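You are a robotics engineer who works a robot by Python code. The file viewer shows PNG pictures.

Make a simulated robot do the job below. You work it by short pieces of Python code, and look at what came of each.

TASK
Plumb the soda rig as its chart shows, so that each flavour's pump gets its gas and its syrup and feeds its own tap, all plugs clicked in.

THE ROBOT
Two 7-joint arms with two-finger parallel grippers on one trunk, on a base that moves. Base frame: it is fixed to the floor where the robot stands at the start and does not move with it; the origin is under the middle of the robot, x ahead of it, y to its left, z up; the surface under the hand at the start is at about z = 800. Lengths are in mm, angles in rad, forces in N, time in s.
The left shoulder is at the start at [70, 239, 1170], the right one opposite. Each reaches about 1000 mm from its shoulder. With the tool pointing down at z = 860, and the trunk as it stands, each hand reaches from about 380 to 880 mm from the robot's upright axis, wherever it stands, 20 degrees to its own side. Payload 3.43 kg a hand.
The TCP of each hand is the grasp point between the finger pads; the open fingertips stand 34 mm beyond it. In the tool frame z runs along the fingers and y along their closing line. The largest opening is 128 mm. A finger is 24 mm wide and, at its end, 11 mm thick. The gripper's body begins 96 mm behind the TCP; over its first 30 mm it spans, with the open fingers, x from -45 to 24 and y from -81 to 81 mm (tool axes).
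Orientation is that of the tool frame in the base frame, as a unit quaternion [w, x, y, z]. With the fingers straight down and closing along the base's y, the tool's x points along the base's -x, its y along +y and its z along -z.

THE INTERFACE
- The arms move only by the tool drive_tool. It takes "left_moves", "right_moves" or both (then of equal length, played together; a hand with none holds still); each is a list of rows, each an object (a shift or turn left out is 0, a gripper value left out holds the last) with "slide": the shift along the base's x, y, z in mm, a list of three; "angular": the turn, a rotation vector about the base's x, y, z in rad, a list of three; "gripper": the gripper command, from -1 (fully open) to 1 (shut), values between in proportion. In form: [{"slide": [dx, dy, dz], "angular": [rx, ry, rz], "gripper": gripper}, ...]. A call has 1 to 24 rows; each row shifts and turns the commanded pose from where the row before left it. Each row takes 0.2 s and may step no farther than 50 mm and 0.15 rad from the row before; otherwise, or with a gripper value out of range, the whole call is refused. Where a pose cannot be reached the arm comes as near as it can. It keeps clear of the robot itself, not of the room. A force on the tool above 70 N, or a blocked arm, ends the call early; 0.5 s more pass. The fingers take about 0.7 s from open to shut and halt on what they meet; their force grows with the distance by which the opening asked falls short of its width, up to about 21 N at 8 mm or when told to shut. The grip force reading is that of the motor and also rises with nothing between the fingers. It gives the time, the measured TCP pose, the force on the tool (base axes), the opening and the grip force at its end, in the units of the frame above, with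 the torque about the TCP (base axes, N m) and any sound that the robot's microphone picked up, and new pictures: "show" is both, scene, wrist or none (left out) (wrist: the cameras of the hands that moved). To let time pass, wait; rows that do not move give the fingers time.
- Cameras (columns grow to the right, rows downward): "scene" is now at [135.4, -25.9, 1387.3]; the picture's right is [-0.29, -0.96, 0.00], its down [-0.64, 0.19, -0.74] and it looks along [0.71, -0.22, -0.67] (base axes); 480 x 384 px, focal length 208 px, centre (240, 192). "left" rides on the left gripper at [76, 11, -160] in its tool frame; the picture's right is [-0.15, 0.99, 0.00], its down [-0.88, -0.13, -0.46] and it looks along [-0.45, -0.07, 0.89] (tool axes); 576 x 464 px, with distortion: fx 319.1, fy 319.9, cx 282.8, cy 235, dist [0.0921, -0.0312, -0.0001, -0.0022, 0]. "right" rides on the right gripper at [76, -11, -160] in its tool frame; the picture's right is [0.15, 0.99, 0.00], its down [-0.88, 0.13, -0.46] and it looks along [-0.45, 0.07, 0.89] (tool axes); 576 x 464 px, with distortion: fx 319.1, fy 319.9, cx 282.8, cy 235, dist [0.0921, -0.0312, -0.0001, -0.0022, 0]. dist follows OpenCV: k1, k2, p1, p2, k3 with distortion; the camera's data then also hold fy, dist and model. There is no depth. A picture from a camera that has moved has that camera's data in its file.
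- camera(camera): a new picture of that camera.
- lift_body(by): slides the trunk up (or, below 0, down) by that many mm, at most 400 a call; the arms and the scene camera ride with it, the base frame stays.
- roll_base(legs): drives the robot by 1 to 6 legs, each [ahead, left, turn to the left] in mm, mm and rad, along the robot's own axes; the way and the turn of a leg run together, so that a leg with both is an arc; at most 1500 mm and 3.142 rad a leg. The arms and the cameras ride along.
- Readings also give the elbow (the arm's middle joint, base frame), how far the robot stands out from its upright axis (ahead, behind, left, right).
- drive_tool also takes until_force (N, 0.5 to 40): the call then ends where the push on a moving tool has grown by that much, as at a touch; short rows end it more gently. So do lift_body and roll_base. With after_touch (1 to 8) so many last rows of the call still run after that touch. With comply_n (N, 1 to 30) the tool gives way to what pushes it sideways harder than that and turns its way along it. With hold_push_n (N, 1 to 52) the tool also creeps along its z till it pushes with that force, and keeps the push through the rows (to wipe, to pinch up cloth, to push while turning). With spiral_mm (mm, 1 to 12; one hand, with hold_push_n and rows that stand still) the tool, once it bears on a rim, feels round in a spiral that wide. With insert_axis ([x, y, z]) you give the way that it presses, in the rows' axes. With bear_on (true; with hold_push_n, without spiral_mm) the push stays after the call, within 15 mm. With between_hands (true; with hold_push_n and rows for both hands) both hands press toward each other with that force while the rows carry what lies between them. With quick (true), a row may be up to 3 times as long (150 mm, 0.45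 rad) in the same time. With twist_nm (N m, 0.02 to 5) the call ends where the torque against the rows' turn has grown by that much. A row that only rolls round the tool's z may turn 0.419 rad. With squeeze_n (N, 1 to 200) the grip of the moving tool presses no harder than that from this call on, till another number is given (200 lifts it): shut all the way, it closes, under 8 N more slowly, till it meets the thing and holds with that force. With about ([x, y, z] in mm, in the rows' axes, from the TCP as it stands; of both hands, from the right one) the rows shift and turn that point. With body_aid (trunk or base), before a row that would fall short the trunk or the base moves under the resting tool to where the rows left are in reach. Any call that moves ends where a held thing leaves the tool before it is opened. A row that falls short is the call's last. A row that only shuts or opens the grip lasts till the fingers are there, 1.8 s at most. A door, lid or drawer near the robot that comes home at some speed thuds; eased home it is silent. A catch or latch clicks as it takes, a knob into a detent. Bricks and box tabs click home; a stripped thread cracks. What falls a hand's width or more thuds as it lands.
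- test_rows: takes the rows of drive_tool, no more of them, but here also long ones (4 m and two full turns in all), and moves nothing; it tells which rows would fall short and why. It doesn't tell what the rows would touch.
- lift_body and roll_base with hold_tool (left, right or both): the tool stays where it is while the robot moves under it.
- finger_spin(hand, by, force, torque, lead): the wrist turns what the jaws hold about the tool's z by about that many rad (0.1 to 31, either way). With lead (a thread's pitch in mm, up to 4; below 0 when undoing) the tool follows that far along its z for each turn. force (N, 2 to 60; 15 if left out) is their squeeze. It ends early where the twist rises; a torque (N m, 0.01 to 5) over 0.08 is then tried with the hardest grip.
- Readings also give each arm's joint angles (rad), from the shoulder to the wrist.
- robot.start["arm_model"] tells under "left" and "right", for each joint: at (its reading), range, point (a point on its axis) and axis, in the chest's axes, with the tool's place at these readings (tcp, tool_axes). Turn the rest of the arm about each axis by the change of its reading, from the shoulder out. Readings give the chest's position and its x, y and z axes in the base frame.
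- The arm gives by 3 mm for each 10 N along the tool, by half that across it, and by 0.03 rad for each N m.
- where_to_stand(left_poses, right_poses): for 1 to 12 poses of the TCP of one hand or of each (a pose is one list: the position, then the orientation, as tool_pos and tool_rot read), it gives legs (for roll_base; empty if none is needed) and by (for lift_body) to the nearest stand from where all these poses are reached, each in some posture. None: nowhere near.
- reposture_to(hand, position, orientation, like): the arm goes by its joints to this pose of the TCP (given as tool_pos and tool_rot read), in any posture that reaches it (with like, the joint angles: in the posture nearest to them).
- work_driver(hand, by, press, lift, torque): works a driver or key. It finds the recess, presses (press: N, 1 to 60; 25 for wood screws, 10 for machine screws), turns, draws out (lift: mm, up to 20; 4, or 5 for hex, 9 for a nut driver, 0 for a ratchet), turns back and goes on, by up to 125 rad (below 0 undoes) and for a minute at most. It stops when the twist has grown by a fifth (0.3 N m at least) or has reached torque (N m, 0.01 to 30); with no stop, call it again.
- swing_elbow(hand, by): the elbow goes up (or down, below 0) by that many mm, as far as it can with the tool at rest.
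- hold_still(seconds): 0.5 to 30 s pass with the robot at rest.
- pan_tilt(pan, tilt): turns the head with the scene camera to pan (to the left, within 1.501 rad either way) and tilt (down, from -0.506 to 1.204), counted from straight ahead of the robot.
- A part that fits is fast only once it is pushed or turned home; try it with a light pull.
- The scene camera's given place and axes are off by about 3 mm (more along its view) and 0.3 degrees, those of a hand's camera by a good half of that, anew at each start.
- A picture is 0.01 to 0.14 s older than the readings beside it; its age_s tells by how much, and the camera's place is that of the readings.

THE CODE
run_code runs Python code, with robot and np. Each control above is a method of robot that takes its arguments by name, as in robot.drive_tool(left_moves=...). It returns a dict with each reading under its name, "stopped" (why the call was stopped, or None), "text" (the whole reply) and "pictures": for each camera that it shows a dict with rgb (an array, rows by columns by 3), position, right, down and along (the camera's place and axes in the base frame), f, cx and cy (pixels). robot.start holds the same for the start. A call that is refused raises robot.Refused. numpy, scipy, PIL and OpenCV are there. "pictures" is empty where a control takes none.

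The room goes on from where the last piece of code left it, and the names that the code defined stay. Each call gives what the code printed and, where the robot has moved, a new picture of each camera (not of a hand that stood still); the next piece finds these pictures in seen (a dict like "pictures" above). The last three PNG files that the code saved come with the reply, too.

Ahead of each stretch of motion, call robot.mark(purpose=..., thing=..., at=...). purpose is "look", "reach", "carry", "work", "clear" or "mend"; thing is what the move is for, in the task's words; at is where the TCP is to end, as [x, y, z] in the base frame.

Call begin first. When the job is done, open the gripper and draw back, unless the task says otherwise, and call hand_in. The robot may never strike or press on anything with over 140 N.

Request:
begin()

```text
The code runs in /workdir/runs/start0.
time_s: 0.0
left_tool_pos: [521.2, 44.7, 1305.8]
left_tool_rot: [0.0, 0.0, 1.0, 0.001]
left_ft_force: [0.2, 0.8, -0.2]
left_torque: [-0.01, 0.0, -0.01]
left_opening: 128.1
left_gripper_force: 0.1
left_joint angles: [2.091, 0.291, -1.285, 1.477, -1.068, 2.009, -1.766]
left_elbow: [427.7, 331.6, 1389.9]
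right_tool_pos: [434.5, -292.5, 1292.9]
right_tool_rot: [-0.001, 0.0, 1.0, 0.002]
right_ft_force: [0.6, 0.7, -0.1]
right_torque: [0.02, 0.02, 0.0]
right_opening: 127.9
right_gripper_force: 0.1
right_joint angles: [2.306, 0.89, -1.494, 1.871, -0.887, 2.011, -1.983]
right_elbow: [286.6, -553.0, 1370.3]
trunk travel left (down, up): [-650.0, 290.0]
robot x, y, heading: [0.8, 1.2, 0.0]
stands out: [568.0, 299.0, 410.0, 628.0]
chest position: [3.7, -0.1, 1168.3]
chest axes: [[1.0, 0.0, -0.0037], [0.0, 1.0, 0.0011], [0.0037, -0.0011, 1.0]]
head pan, tilt: [-0.295, 0.726]
at 0 s; pictures: scene, right, left
```

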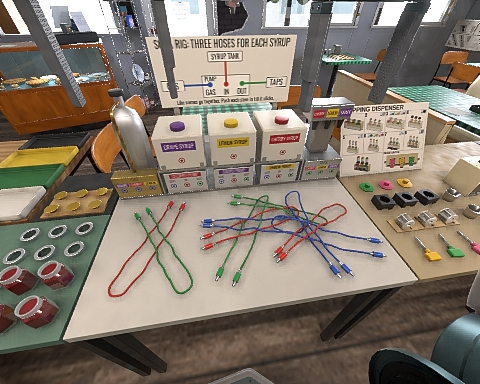

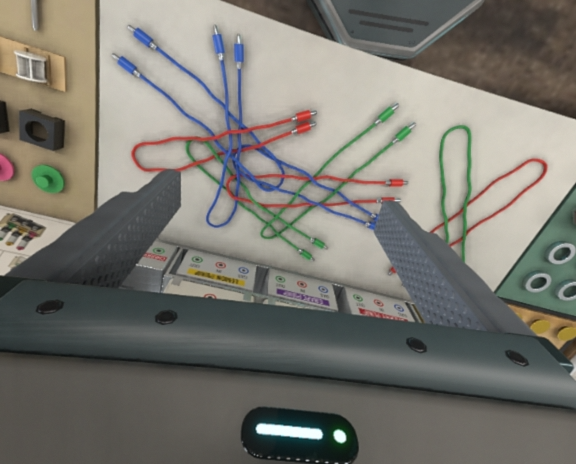

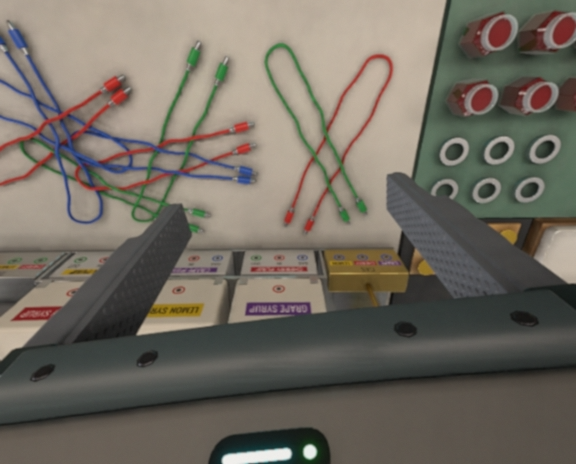

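```python
import numpy as np, cv2
from PIL import Image
print(robot.start.keys())
for k,v in robot.start['pictures'].items():
    print(k,{a:(b if a!='rgb' else b.shape) for a,b in v.items()})
print(robot.start['arm_model'])
def crop(p,box,s,name):
    im=Image.fromarray(p['rgb'] if isinstance(p,dict) else p).crop(box)
    im=im.resize((int(im.width*s),int(im.height*s)),Image.BICUBIC); im.save(name)
P0=robot.start['pictures']
crop(P0['scene'],(100,20,360,210),5,'a.png')
crop(P0['scene'],(90,170,400,320),4,'b.png')
crop(P0['left'],(0,0,576,464),2,'c.png')
```

```text
dict_keys(['stopped', 'text', 'time_s', 'left_tool_pos', 'left_tool_rot', 'left_ft_force', 'left_torque', 'left_opening', 'left_gripper_force', 'left_joint angles', 'left_elbow', 'right_tool_pos', 'right_tool_rot', 'right_ft_force', 'right_torque', 'right_opening', 'right_gripper_force', 'right_joint angles', 'right_elbow', 'trunk travel left (down, up)', 'robot x, y, heading', 'stands out', 'chest position', 'chest axes', 'head pan, tilt', 'pictures', 'arm_model'])
scene {'position': array([ 135.4,  -25.9, 1387.3]), 'right': array([-2.903e-01, -9.569e-01,  1.000e-04]), 'down': array([-0.6386,  0.1937, -0.7448]), 'along': array([ 0.7127, -0.2162, -0.6673]), 'f': 207.7, 'cx': 240.0, 'cy': 192.0, 'age_s': 0.041, 'rgb': (384, 480, 3)}
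right {'position': array([ 357. , -302.6, 1453.3]), 'right': array([-0.1475,  0.989 ,  0.0018]), 'down': array([0.8807, 0.1305, 0.4554]), 'along': array([ 0.4501,  0.0687, -0.8903]), 'f': 319.1, 'cx': 282.8, 'cy': 235.0, 'fy': 319.9, 'dist': array([ 0.0921, -0.0312, -0.0001, -0.0022,  0.    ]), 'model': 'radial', 'age_s': 0.041, 'rgb': (464, 576, 3)}
left {'position': array([ 443.9,   56.5, 1465.9]), 'right': array([0.1429, 0.9897, 0.0015]), 'down': array([ 0.8811, -0.1279,  0.4553]), 'along': array([ 0.4508, -0.0638, -0.8903]), 'f': 319.1, 'cx': 282.8, 'cy': 235.0, 'fy': 319.9, 'dist': array([ 0.0921, -0.0312, -0.0001, -0.0022,  0.    ]), 'model': 'radial', 'age_s': 0.031, 'rgb': (464, 576, 3)}
{'left': {'at': [2.09073, 0.29077, -1.28386, 1.47672, -1.06884, 2.00905, -1.7661], 'range': [[-1.15192, 2.96706], [-0.40143, 2.56563], [-2.56563, 2.56563], [0.03491, 2.51327], [-2.86234, 2.86234], [-2.00713, 2.00713], [-3.00197, 3.00197]], 'point': [[65.7, 164.5, 0.4], [65.7, 240.7, 0.3], [172.3, 277.6, 61.9], [424.2, 333.8, 218.0], [469.6, 250.3, 278.3], [509.5, 47.2, 376.1], [509.9, 47.1, 321.1]], 'axis': [[0.0, -1.0, 0.0011], [-0.5001, 0.0009, 0.866], [-0.8296, -0.2872, -0.4788], [0.5499, -0.272, -0.7897], [-0.1741, 0.8874, -0.4269], [0.9807, 0.1955, 0.0064], [-0.0068, 0.0016, 1.0]], 'slides': [False, False, False, False, False, False, False], 'tcp': [511.1, 46.9, 140.1], 'tool_axes': [[-1.0, -0.0014, -0.0068], [-0.0014, 1.0, -0.0016], [0.0068, -0.0016, -1.0]]}, 'right': {'at': [2.30628, 0.88959, -1.49348, 1.87099, -0.88593, 2.0101, -1.98252], 'range': [[-1.15192, 2.96706], [-0.40143, 2.56563], [-2.56563, 2.56563], [0.03491, 2.51327], [-2.86234, 2.86234], [-2.00713, 2.00713], [-3.00197, 3.00197]], 'point': [[65.7, -162.0, 0.8], [65.7, -238.2, 0.9], [125.5, -338.0, 55.5], [282.0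, -550.3, 201.8], [340.3, -479.0, 266.6], [422.5, -289.0, 364.3], [422.9, -289.1, 309.3]], 'axis': [[0.0, -1.0, 0.0011], [0.6737, -0.0008, -0.739], [0.4654, -0.7763, 0.4251], [-0.716, -0.0479, 0.6964], [0.3594, 0.8299, 0.4267], [-0.9164, 0.4001, -0.0064], [0.0064, -0.0011, -1.0]], 'slides': [False, False, False, False, False, False, False], 'tcp': [424.0, -289.3, 128.3], 'tool_axes': [[-1.0, 0.0, -0.0064], [0.0, 1.0, -0.0011], [0.0064, -0.0011, -1.0]]}}
at 0 s; pictures: a.png, b.png, c.png
```

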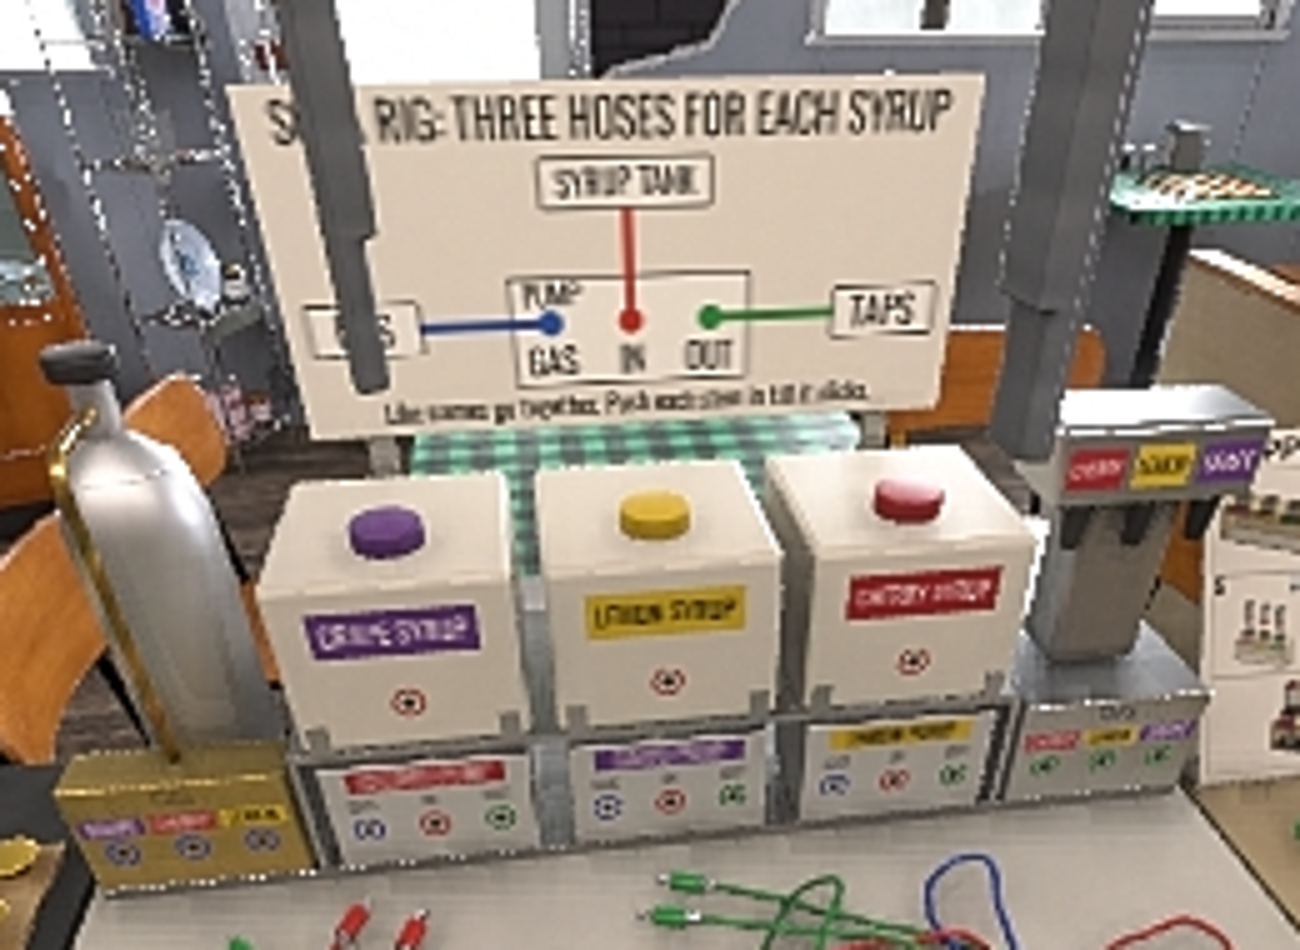

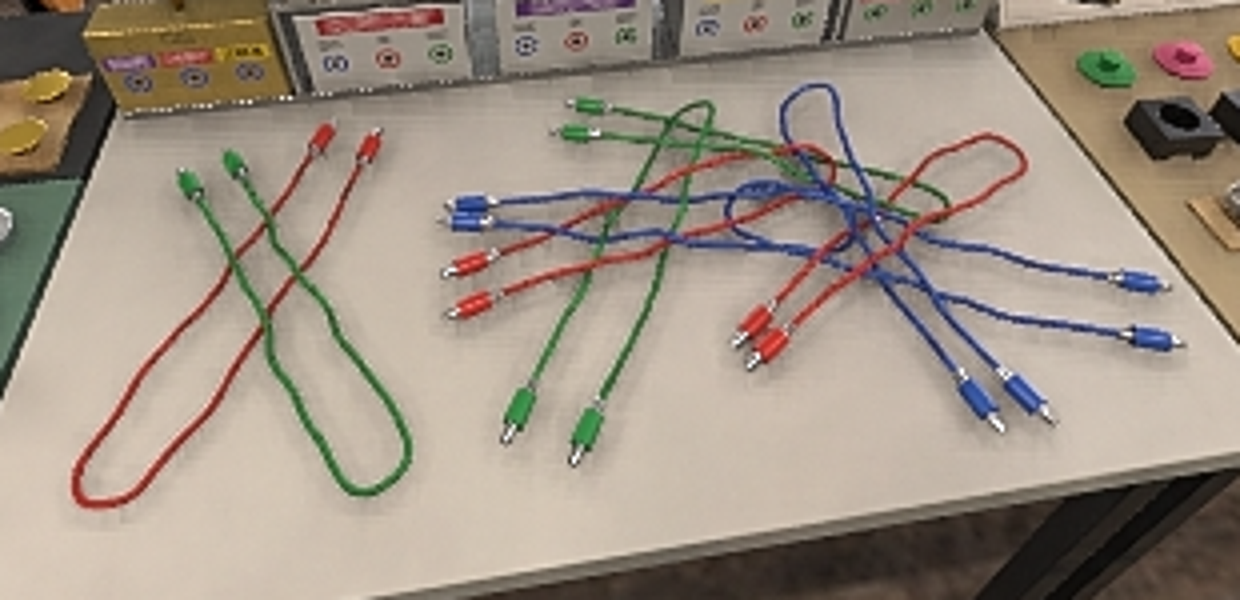

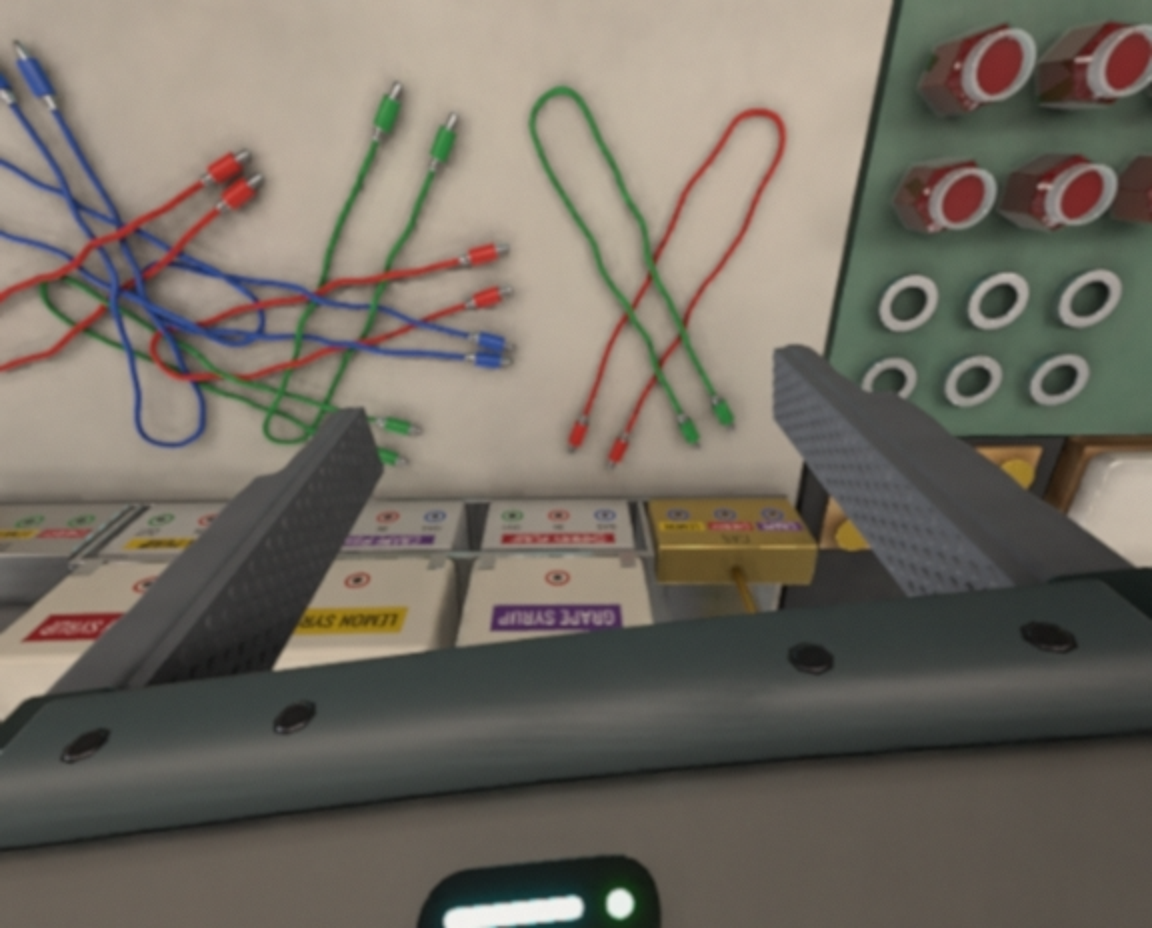

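```python
def grab(cam,n=6):
    ps=[robot.camera(camera=cam)['pictures'][cam] for i in range(n)]
    p=dict(ps[-1]); p['rgb']=np.clip(np.mean([q['rgb'].astype(float) for q in ps],0)+.5,0,255).astype(np.uint8)
    return p
def proj(p,X):
    X=np.asarray(X,float); d=X-p['position']
    z=d@p['along']; x=d@p['right']/z; y=d@p['down']/z
    if 'dist' in p:
        k1,k2,p1,p2,k3=p['dist']; r2=x*x+y*y
        r2c=np.minimum(r2,2.0)
        f=1+k1*r2c+k2*r2c**2+k3*r2c**3
        x,y=x*f+2*p1*x*y+p2*(r2+2*x*x), y*f+p1*(r2+2*y*y)+2*p2*x*y
    return np.stack([p['cx']+p['f']*x,p['cy']+p.get('fy',p['f'])*y],-1)
def ray(p,uv):
    u,v=uv
    if 'dist' in p:
        K=np.array([[p['f'],0,p['cx']],[0,p['fy'],p['cy']],[0,0,1]])
        x,y=cv2.undistortPointsIter(np.array([[[u,v]]],float),K,np.array(p['dist']),None,None,(3,50,1e-9))[0,0]
    else: x,y=(u-p['cx'])/p['f'],(v-p['cy'])/p['f']
    d=p['along']+x*p['right']+y*p['down']; return d/np.linalg.norm(d)
def onplane(p,uv,axis,val):
    d=ray(p,uv); t=(val-p['position'][axis])/d[axis]; return p['position']+t*d
def tri(obs):
    A=np.zeros((3,3));b=np.zeros(3)
    for p,uv in obs:
        d=ray(p,uv);M=np.eye(3)-np.outer(d,d);A+=M;b+=M@p['position']
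    X=np.linalg.solve(A,b)
    return X,[np.round(proj(p,X)-uv,1) for p,uv in obs]
def topview(p,z,xr,yr,s,name=None,grid=50):
    xs=np.arange(xr[1],xr[0],-1/s); ys=np.arange(yr[1],yr[0],-1/s)
    X,Y=np.meshgrid(xs,ys,indexing='ij')
    uv=proj(p,np.stack([X,Y,np.full_like(X,z)],-1)).astype(np.float32)
    im=cv2.remap(p['rgb'],uv[...,0],uv[...,1],cv2.INTER_CUBIC)
    if grid:
        for x in range(int(np.ceil(xr[0]/grid)*grid),int(xr[1])+1,grid):
            r=int(round((xr[1]-x)*s)); cv2.putText(im,str(x),(2,r-2),0,0.4,(0,0,0),1)
            for y in range(int(np.ceil(yr[0]/grid)*grid),int(yr[1])+1,grid):
                c=int(round((yr[1]-y)*s)); cv2.drawMarker(im,(c,r),(0,0,0),cv2.MARKER_CROSS,7,1)
        for y in range(int(np.ceil(yr[0]/grid)*grid),int(yr[1])+1,grid):
            c=int(round((yr[1]-y)*s)); cv2.putText(im,str(y),(c+2,12),0,0.4,(0,0,0),1)
    if name: Image.fromarray(im).save(name)
    return im
S0=grab('scene');L0=grab('left');R0=grab('right')
for p,n in((S0,'a.png'),(L0,'b.png'),(R0,'c.png')): topview(p,805,(250,850),(-620,400),1.4,n)
```

```text
at 0 s; pictures: a.png, b.png, c.png
```

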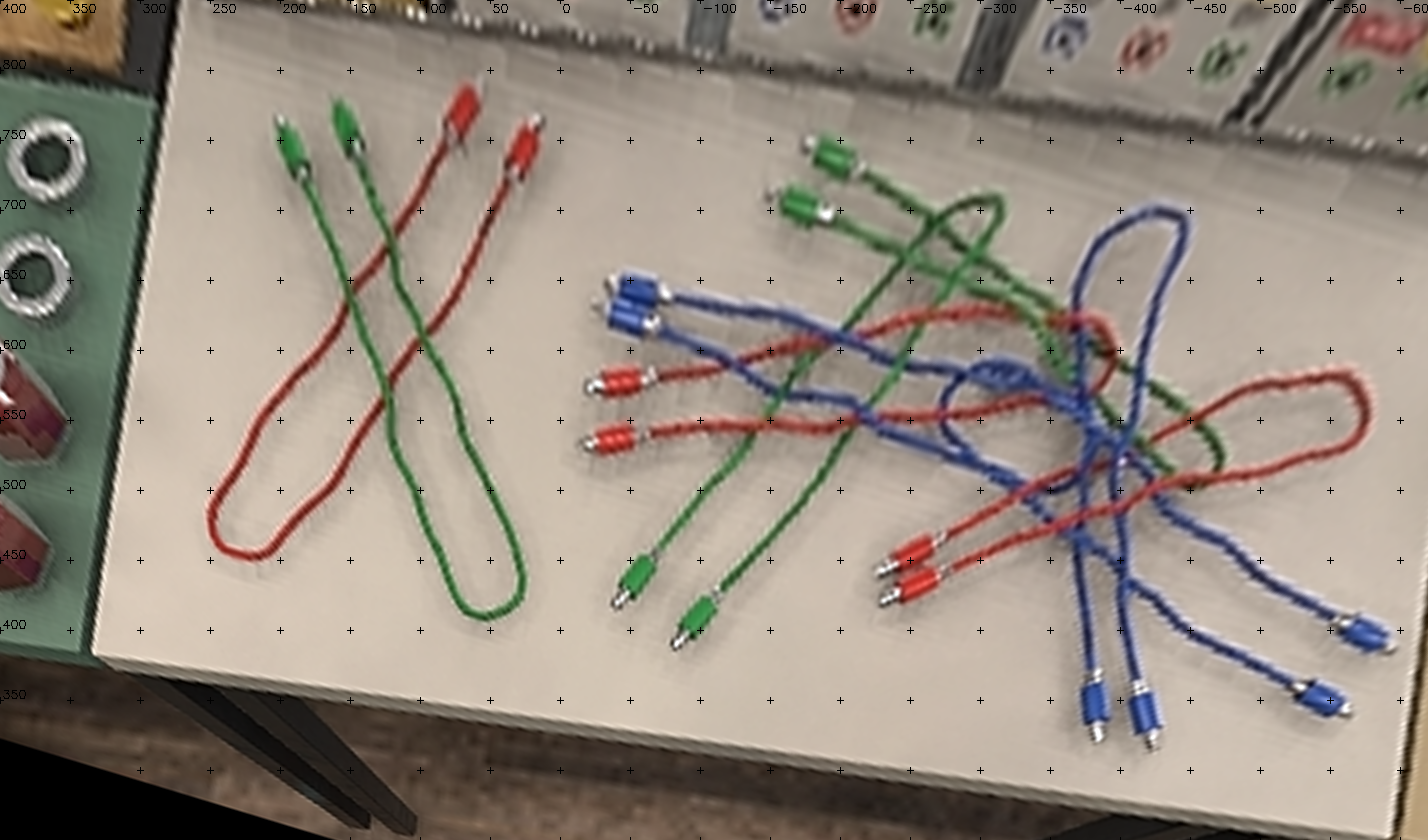

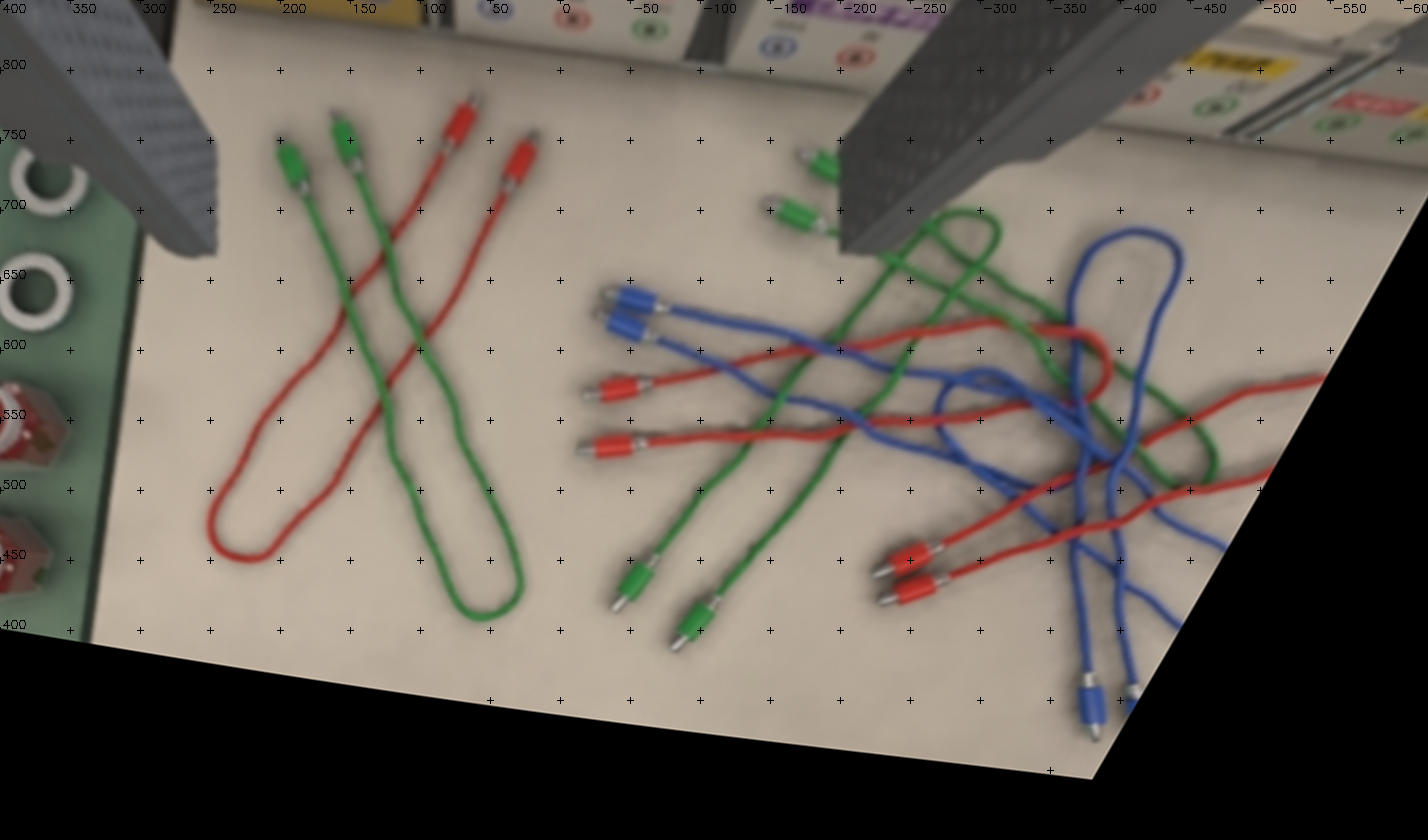

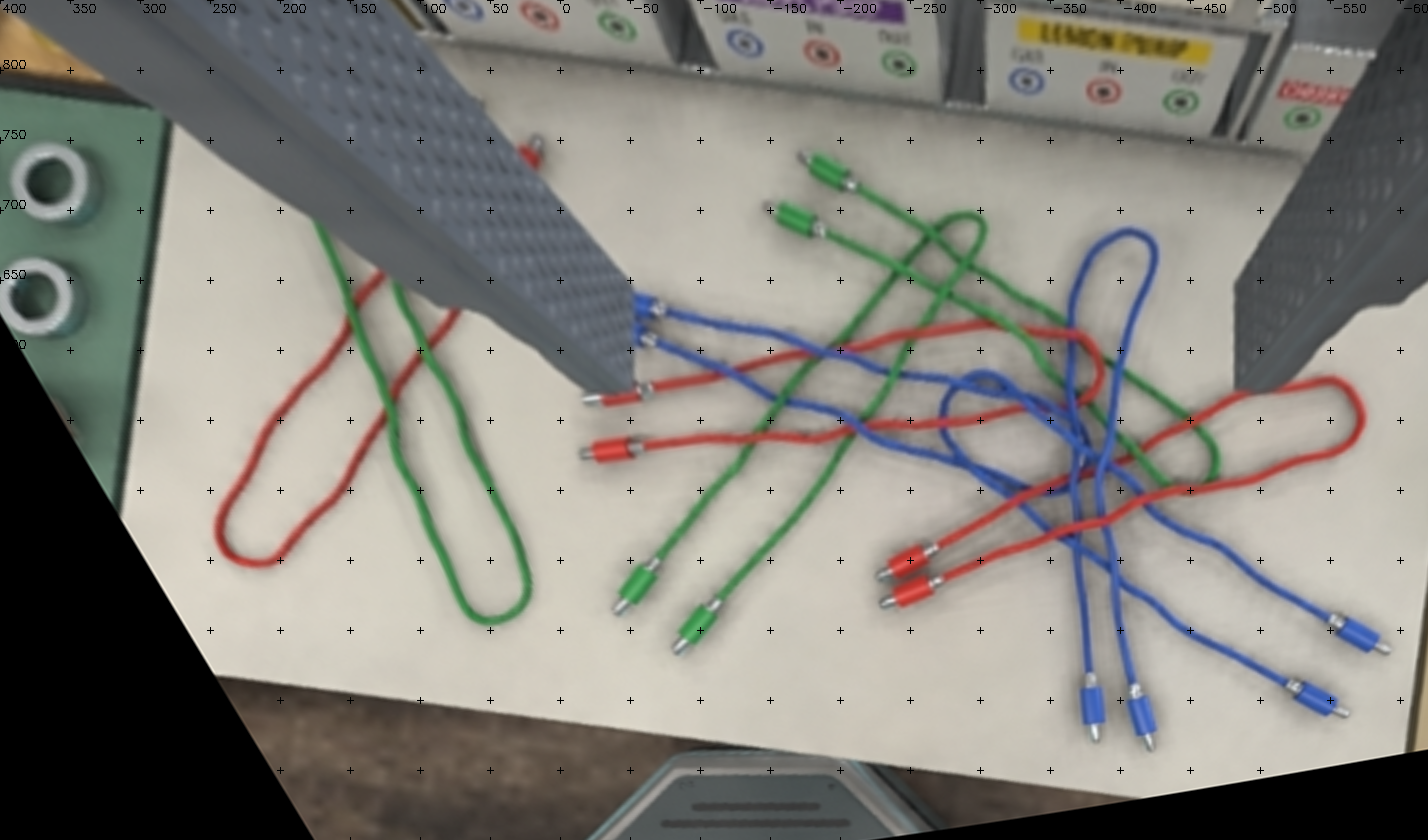

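```python
def zoom(p,box,s,name,step=10):
    rgb=p['rgb'] if isinstance(p,dict) else p
    x0,y0,x1,y1=box
    W,H=int((x1-x0)*s),int((y1-y0)*s)
    # output pixel (c,r) <-> source (x0+c/s, y0+r/s), pixel centres at integers
    M=np.array([[1/s,0,x0],[0,1/s,y0]])
    im=cv2.warpAffine(rgb,M,(W,H),flags=cv2.INTER_CUBIC|cv2.WARP_INVERSE_MAP)
    if step:
        for u in range(int(np.ceil(x0/step)*step),int(x1),step):
            c=int((u-x0)*s);cv2.line(im,(c,0),(c,6),(255,255,0),1);cv2.putText(im,str(u),(c+1,16),0,0.35,(255,255,0),1)
        for v in range(int(np.ceil(y0/step)*step),int(y1),step):
            r=int((v-y0)*s);cv2.line(im,(0,r),(6,r),(255,255,0),1);cv2.putText(im,str(v),(8,r+4),0,0.35,(255,255,0),1)
    if name: Image.fromarray(im).save(name)
    return im
zoom(S0,(110,140,350,205),6,'a.png')
zoom(L0,(0,235,420,325),3.5,'b.png',20)
zoom(R0,(130,235,430,325),5,'c.png',20)
```

```text
at 0 s; pictures: a.png, b.png, c.png
```

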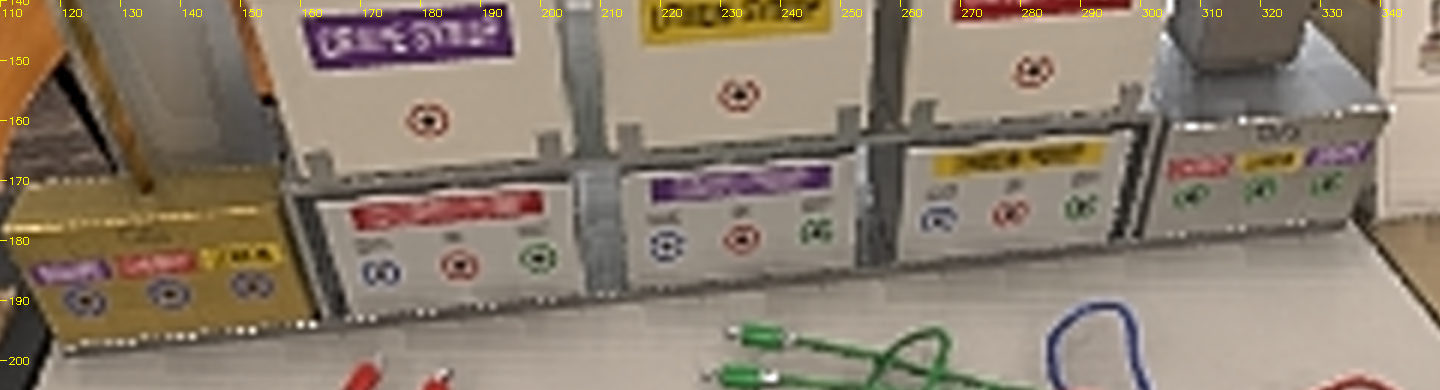

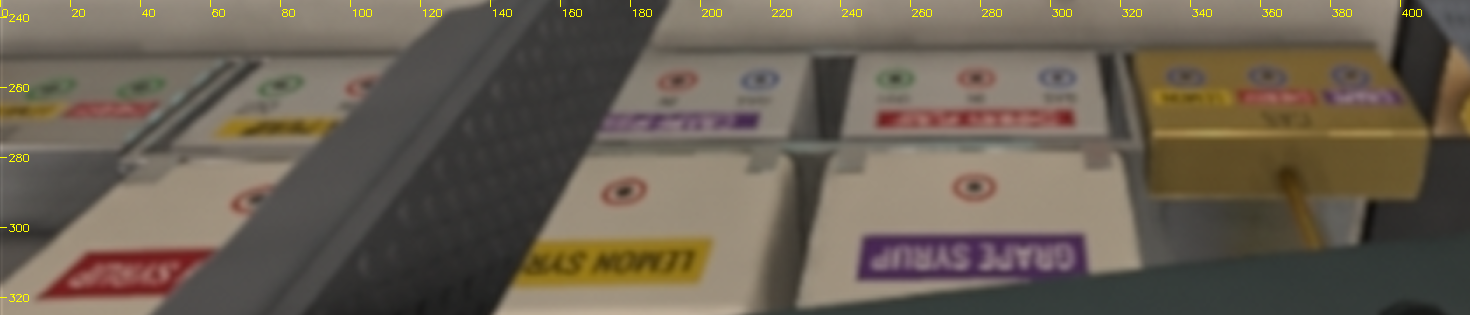

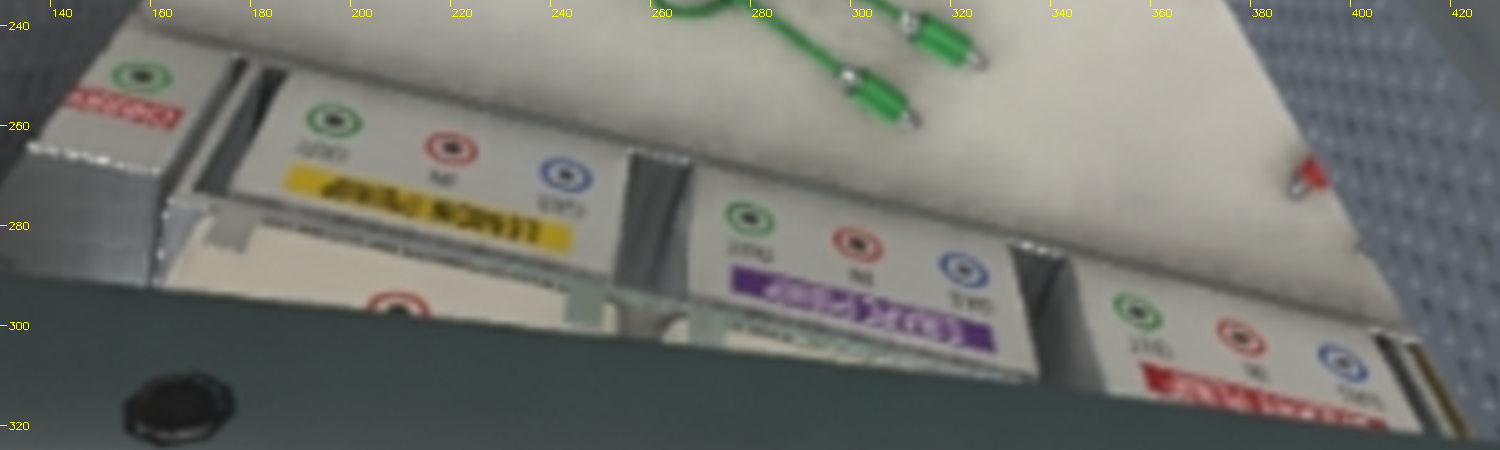

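```python
def z2p(box,s,c,r): return (box[0]+c/s,box[1]+r/s)
sS=lambda c,r:z2p((110,140),6,c,r); sL=lambda c,r:z2p((0,235),3.5,c,r); sR=lambda c,r:z2p((130,235),5,c,r)
obs0={
'gas_grape':[(S0,sS(86,301)),(L0,sL(1350,75))],
'gas_cherry':[(S0,sS(170,294)),(L0,sL(1267,75))],
'gas_lemon':[(S0,sS(253,286)),(L0,sL(1185,76))],
'cherry_gas':[(S0,sS(381,272)),(L0,sL(1057,77)),(R0,sR(1343,362))],
'cherry_in':[(S0,sS(460,265)),(L0,sL(976,78)),(R0,sR(1241,338))],
'cherry_out':[(S0,sS(539,258)),(L0,sL(895,78)),(R0,sR(1138,312))],
'grape_gas':[(S0,sS(667,246)),(L0,sL(760,79)),(R0,sR(964,270))],
'grape_in':[(S0,sS(742,239)),(L0,sL(678,80)),(R0,sR(857,244))],
'grape_out':[(S0,sS(817,232)),(R0,sR(749,218))],
'lemon_gas':[(S0,sS(938,220)),(R0,sR(566,174))],
'lemon_in':[(S0,sS(1010,213)),(R0,sR(451,148))],
'lemon_out':[(S0,sS(1081,207)),(L0,sL(280,85)),(R0,sR(334,120))],
'tap_cherry':[(S0,sS(1192,196)),(L0,sL(141,87)),(R0,sR(142,76))],
'tap_lemon':[(S0,sS(1260,190)),(L0,sL(51,88))],
'tank_grape':[(S0,sS(428,120)),(L0,sL(974,187))],
'tank_lemon':[(S0,sS(739,95)),(L0,sL(624,191))],
'tank_cherry':[(S0,sS(1033,71)),(L0,sL(259,200)),(R0,sR(399,310))],
}
sock0={}
for k,o in obs0.items():
    X,e=tri(o); sock0[k]=X; print(k,X.round(1),e)
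```

```text
gas_grape [833.9 226.2 862.6] [array([-0.6,  0.1]), array([-0.9,  0.3])]
gas_cherry [828.  176.  860.7] [array([-0.5,  0.2]), array([-0.9,  0.3])]
gas_lemon [822.4 125.3 859.3] [array([-0.5,  0.2]), array([-0.9,  0.3])]
cherry_gas [813.2  44.4 854.7] [array([-0.1,  1. ]), array([-1.3, -0.1]), array([0.8, 1.9])]
cherry_in [807.1  -6.5 854. ] [array([-0.1,  0.8]), array([-1.1, -0.1]), array([0.6, 1.7])]
cherry_out [799.9 -57.7 853.5] [array([-0.2,  0.8]), array([-1.2, -0.1]), array([0.5, 1.6])]
grape_gas [ 788.7 -142.8  852.8] [array([-0.2,  0.8]), array([-1.3,  0. ]), array([0.3, 1.4])]
grape_in [ 782.3 -194.1  851.9] [array([-0.2,  0.8]), array([-1.2,  0. ]), array([0.3, 1.4])]
grape_out [ 768.7 -245.9  858.9] [array([0.3, 0.3]), array([0.4, 0.7])]
lemon_gas [ 756.1 -329.5  860.1] [array([0.3, 0.2]), array([0.4, 0.6])]
lemon_in [ 749.6 -380.3  860. ] [array([0.2, 0.2]), array([0.3, 0.5])]
lemon_out [ 749.  -433.1  852.2] [array([-0.4,  0.5]), array([-1.3, -0.2]), array([-0.1,  1. ])]
tap_cherry [ 738.1 -514.2  852.1] [array([-0.6,  0.5]), array([-1.7, -0.2]), array([-0.4,  0.9])]
tap_lemon [ 734.5 -569.3  848.8] [array([-0.5,  0.4]), array([-1.5,  0.5])]
tank_grape [806.2  -5.7 971.5] [array([-0.5,  0.3]), array([-1. ,  0.5])]
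tank_lemon [ 782.9 -193.6  968.4] [array([-0.5,  0.4]), array([-1.2,  0.6])]
tank_cherry [ 757.2 -382.2  966.1] [array([-0.6,  0.7]), array([-1.7, -0.7]), array([-0.5,  1.7])]
at 0 s; pictures: none, as the robot has not moved
```

```python
topview(R0,808,(420,720),(-500,-120),3.5,'a.png',grid=0)
topview(L0,808,(420,720),(-500,-120),3.5,'b.png',grid=0)
a=zoom(R0,(110,150,230,250),6,None); b=zoom(R0,(350,170,470,270),6,None)
Image.fromarray(np.hstack([a,b])).save('c.png')
```

```text
at 0 s; pictures: a.png, b.png, c.png
```

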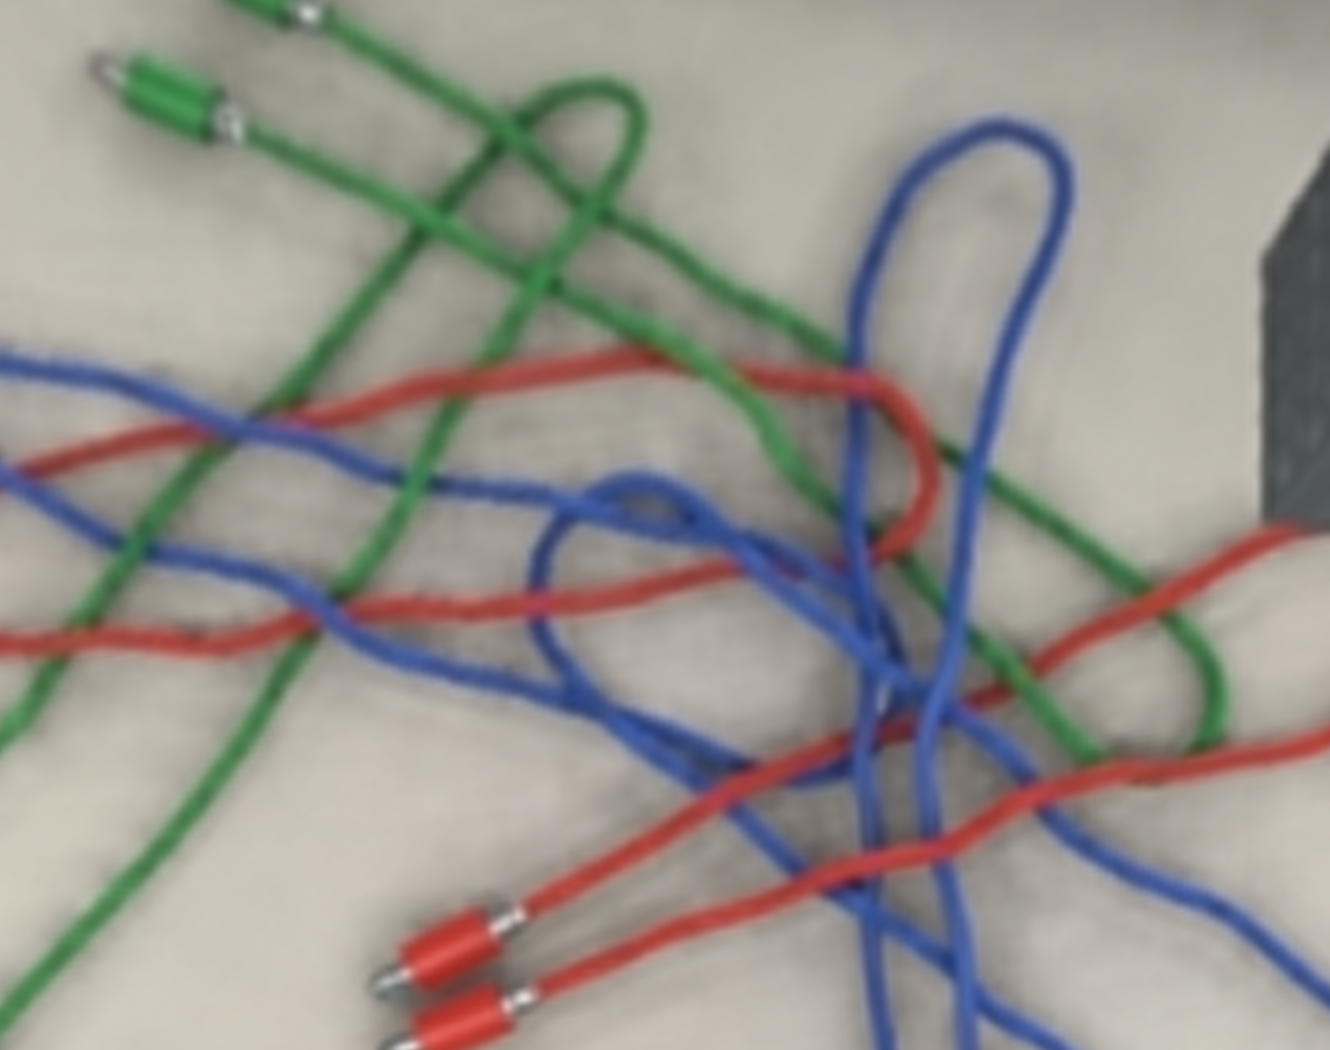

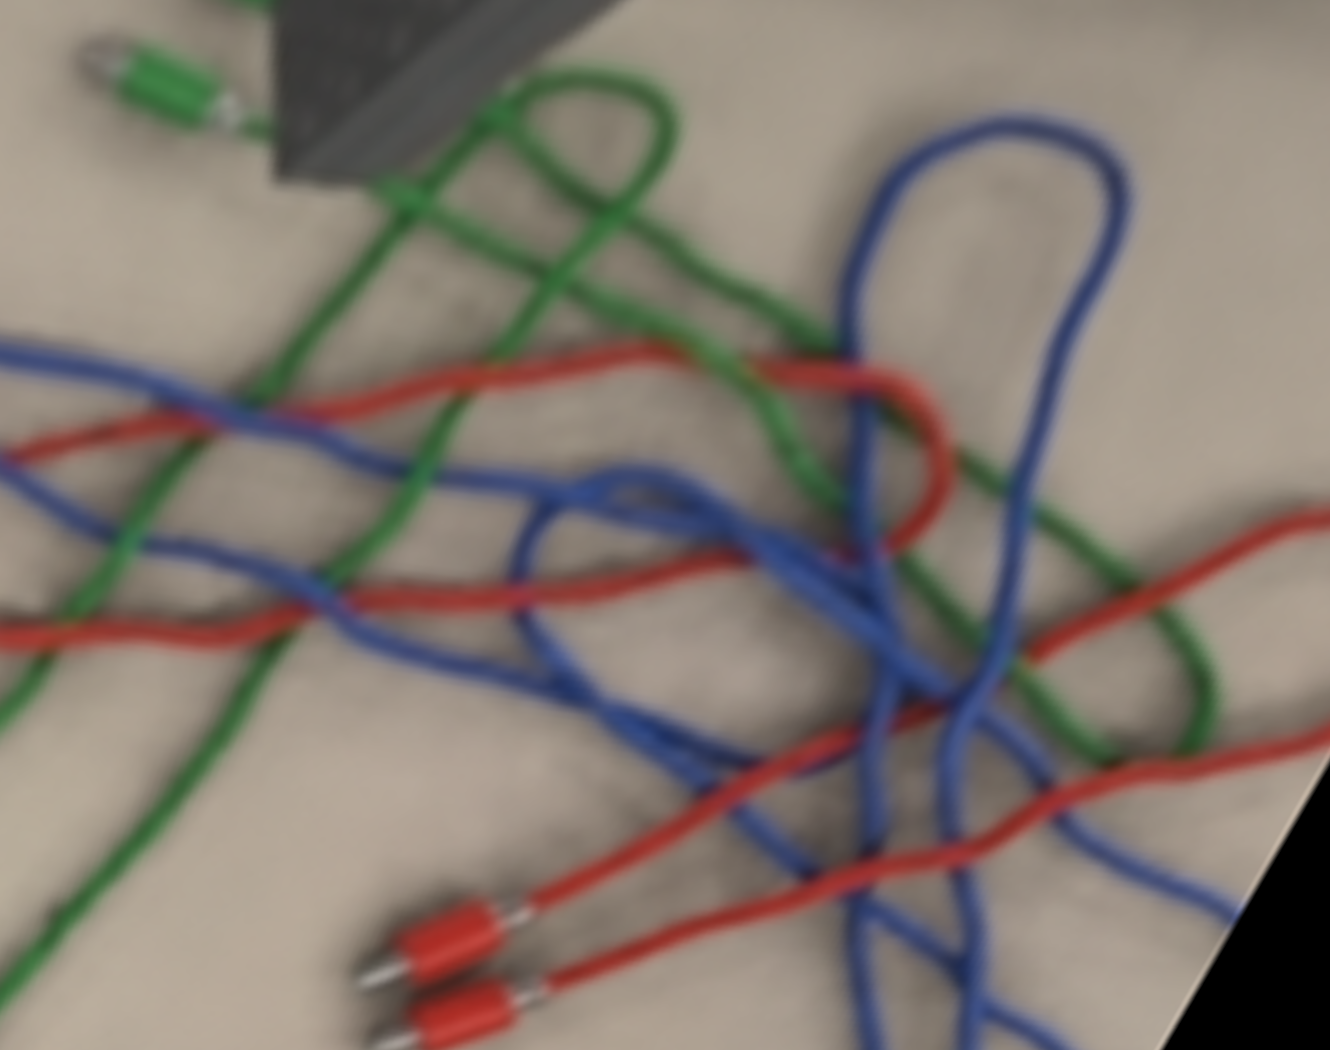

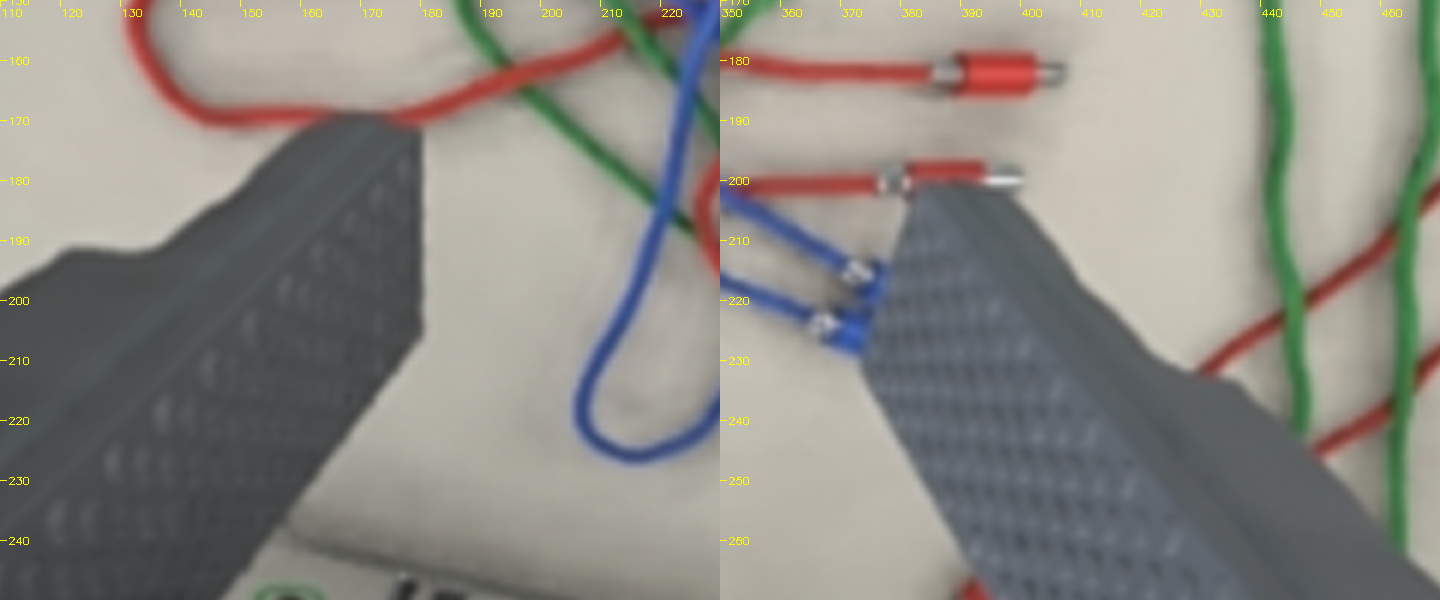

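```python
from scipy.spatial.transform import Rotation as Rot
from scipy.optimize import least_squares
def q2R(q): return Rot.from_quat([q[1],q[2],q[3],q[0]]).as_matrix()
def R2q(R):
    x,y,z,w=Rot.from_matrix(R).as_quat(); return [float(w),float(x),float(y),float(z)]
st=robot.start
def intool(p,pos,R):
    q=dict(p); q['position']=R.T@(p['position']-pos)
    for k in('right','down','along'): q[k]=R.T@p[k]
    return q
CT={}
for h,p in(('right',R0),('left',L0)):
    CT[h]=intool(p,np.array(st[h+'_tool_pos']),q2R(st[h+'_tool_rot']))
    print(h,{k:CT[h][k].round(4) for k in('position','right','down','along')})
for uv,y in(((180.3,171),-64),((180.5,205),-64),((383,200),64),((373.5,231),64)):
    print(onplane(CT['right'],uv,1,y).round(1))
for uv,y in(((181,204),-64),((190.5,236),-64),((387.5,175),64),((387.5,206),64)):
    print(onplane(CT['left'],uv,1,y).round(1))
print(repr(st['left_tool_pos']),repr(st['left_tool_rot']))
print(robot.camera(camera='right').keys())
a=zoom(L0,(130,180,250,280),6,None); b=zoom(L0,(360,150,480,250),6,None)
Image.fromarray(np.hstack([a,b])).save('c.png')
zoom(R0,(100,10,430,160),4.4,'a.png',20)
```

```text
right {'position': array([  77.8207,   -9.4586, -160.2838]), 'right': array([0.1475, 0.989 , 0.0025]), 'down': array([-0.8798,  0.1323, -0.4566]), 'along': array([-0.4519,  0.0651,  0.8897])}
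left {'position': array([  77.3   ,   12.1202, -160.0761]), 'right': array([-1.429e-01,  9.897e-01,  5.000e-04]), 'down': array([-0.8811, -0.127 , -0.4556]), 'along': array([-0.4508, -0.0656,  0.8902])}
[ 13.2 -64.   34.5]
[ -9.5 -64.   34.7]
[14.3 64.  32. ]
[-7.7 64.  31.5]
[ 10.4 -64.   34.4]
[-12.5 -64.   33.4]
[15.4 64.  20.9]
[-3.6 64.  20.2]
[521.2, 44.7, 1305.8] [0.0, 0.0, 1.0, 0.001]
dict_keys(['stopped', 'text', 'taken', 'pictures'])
at 0 s; pictures: c.png, a.png
```

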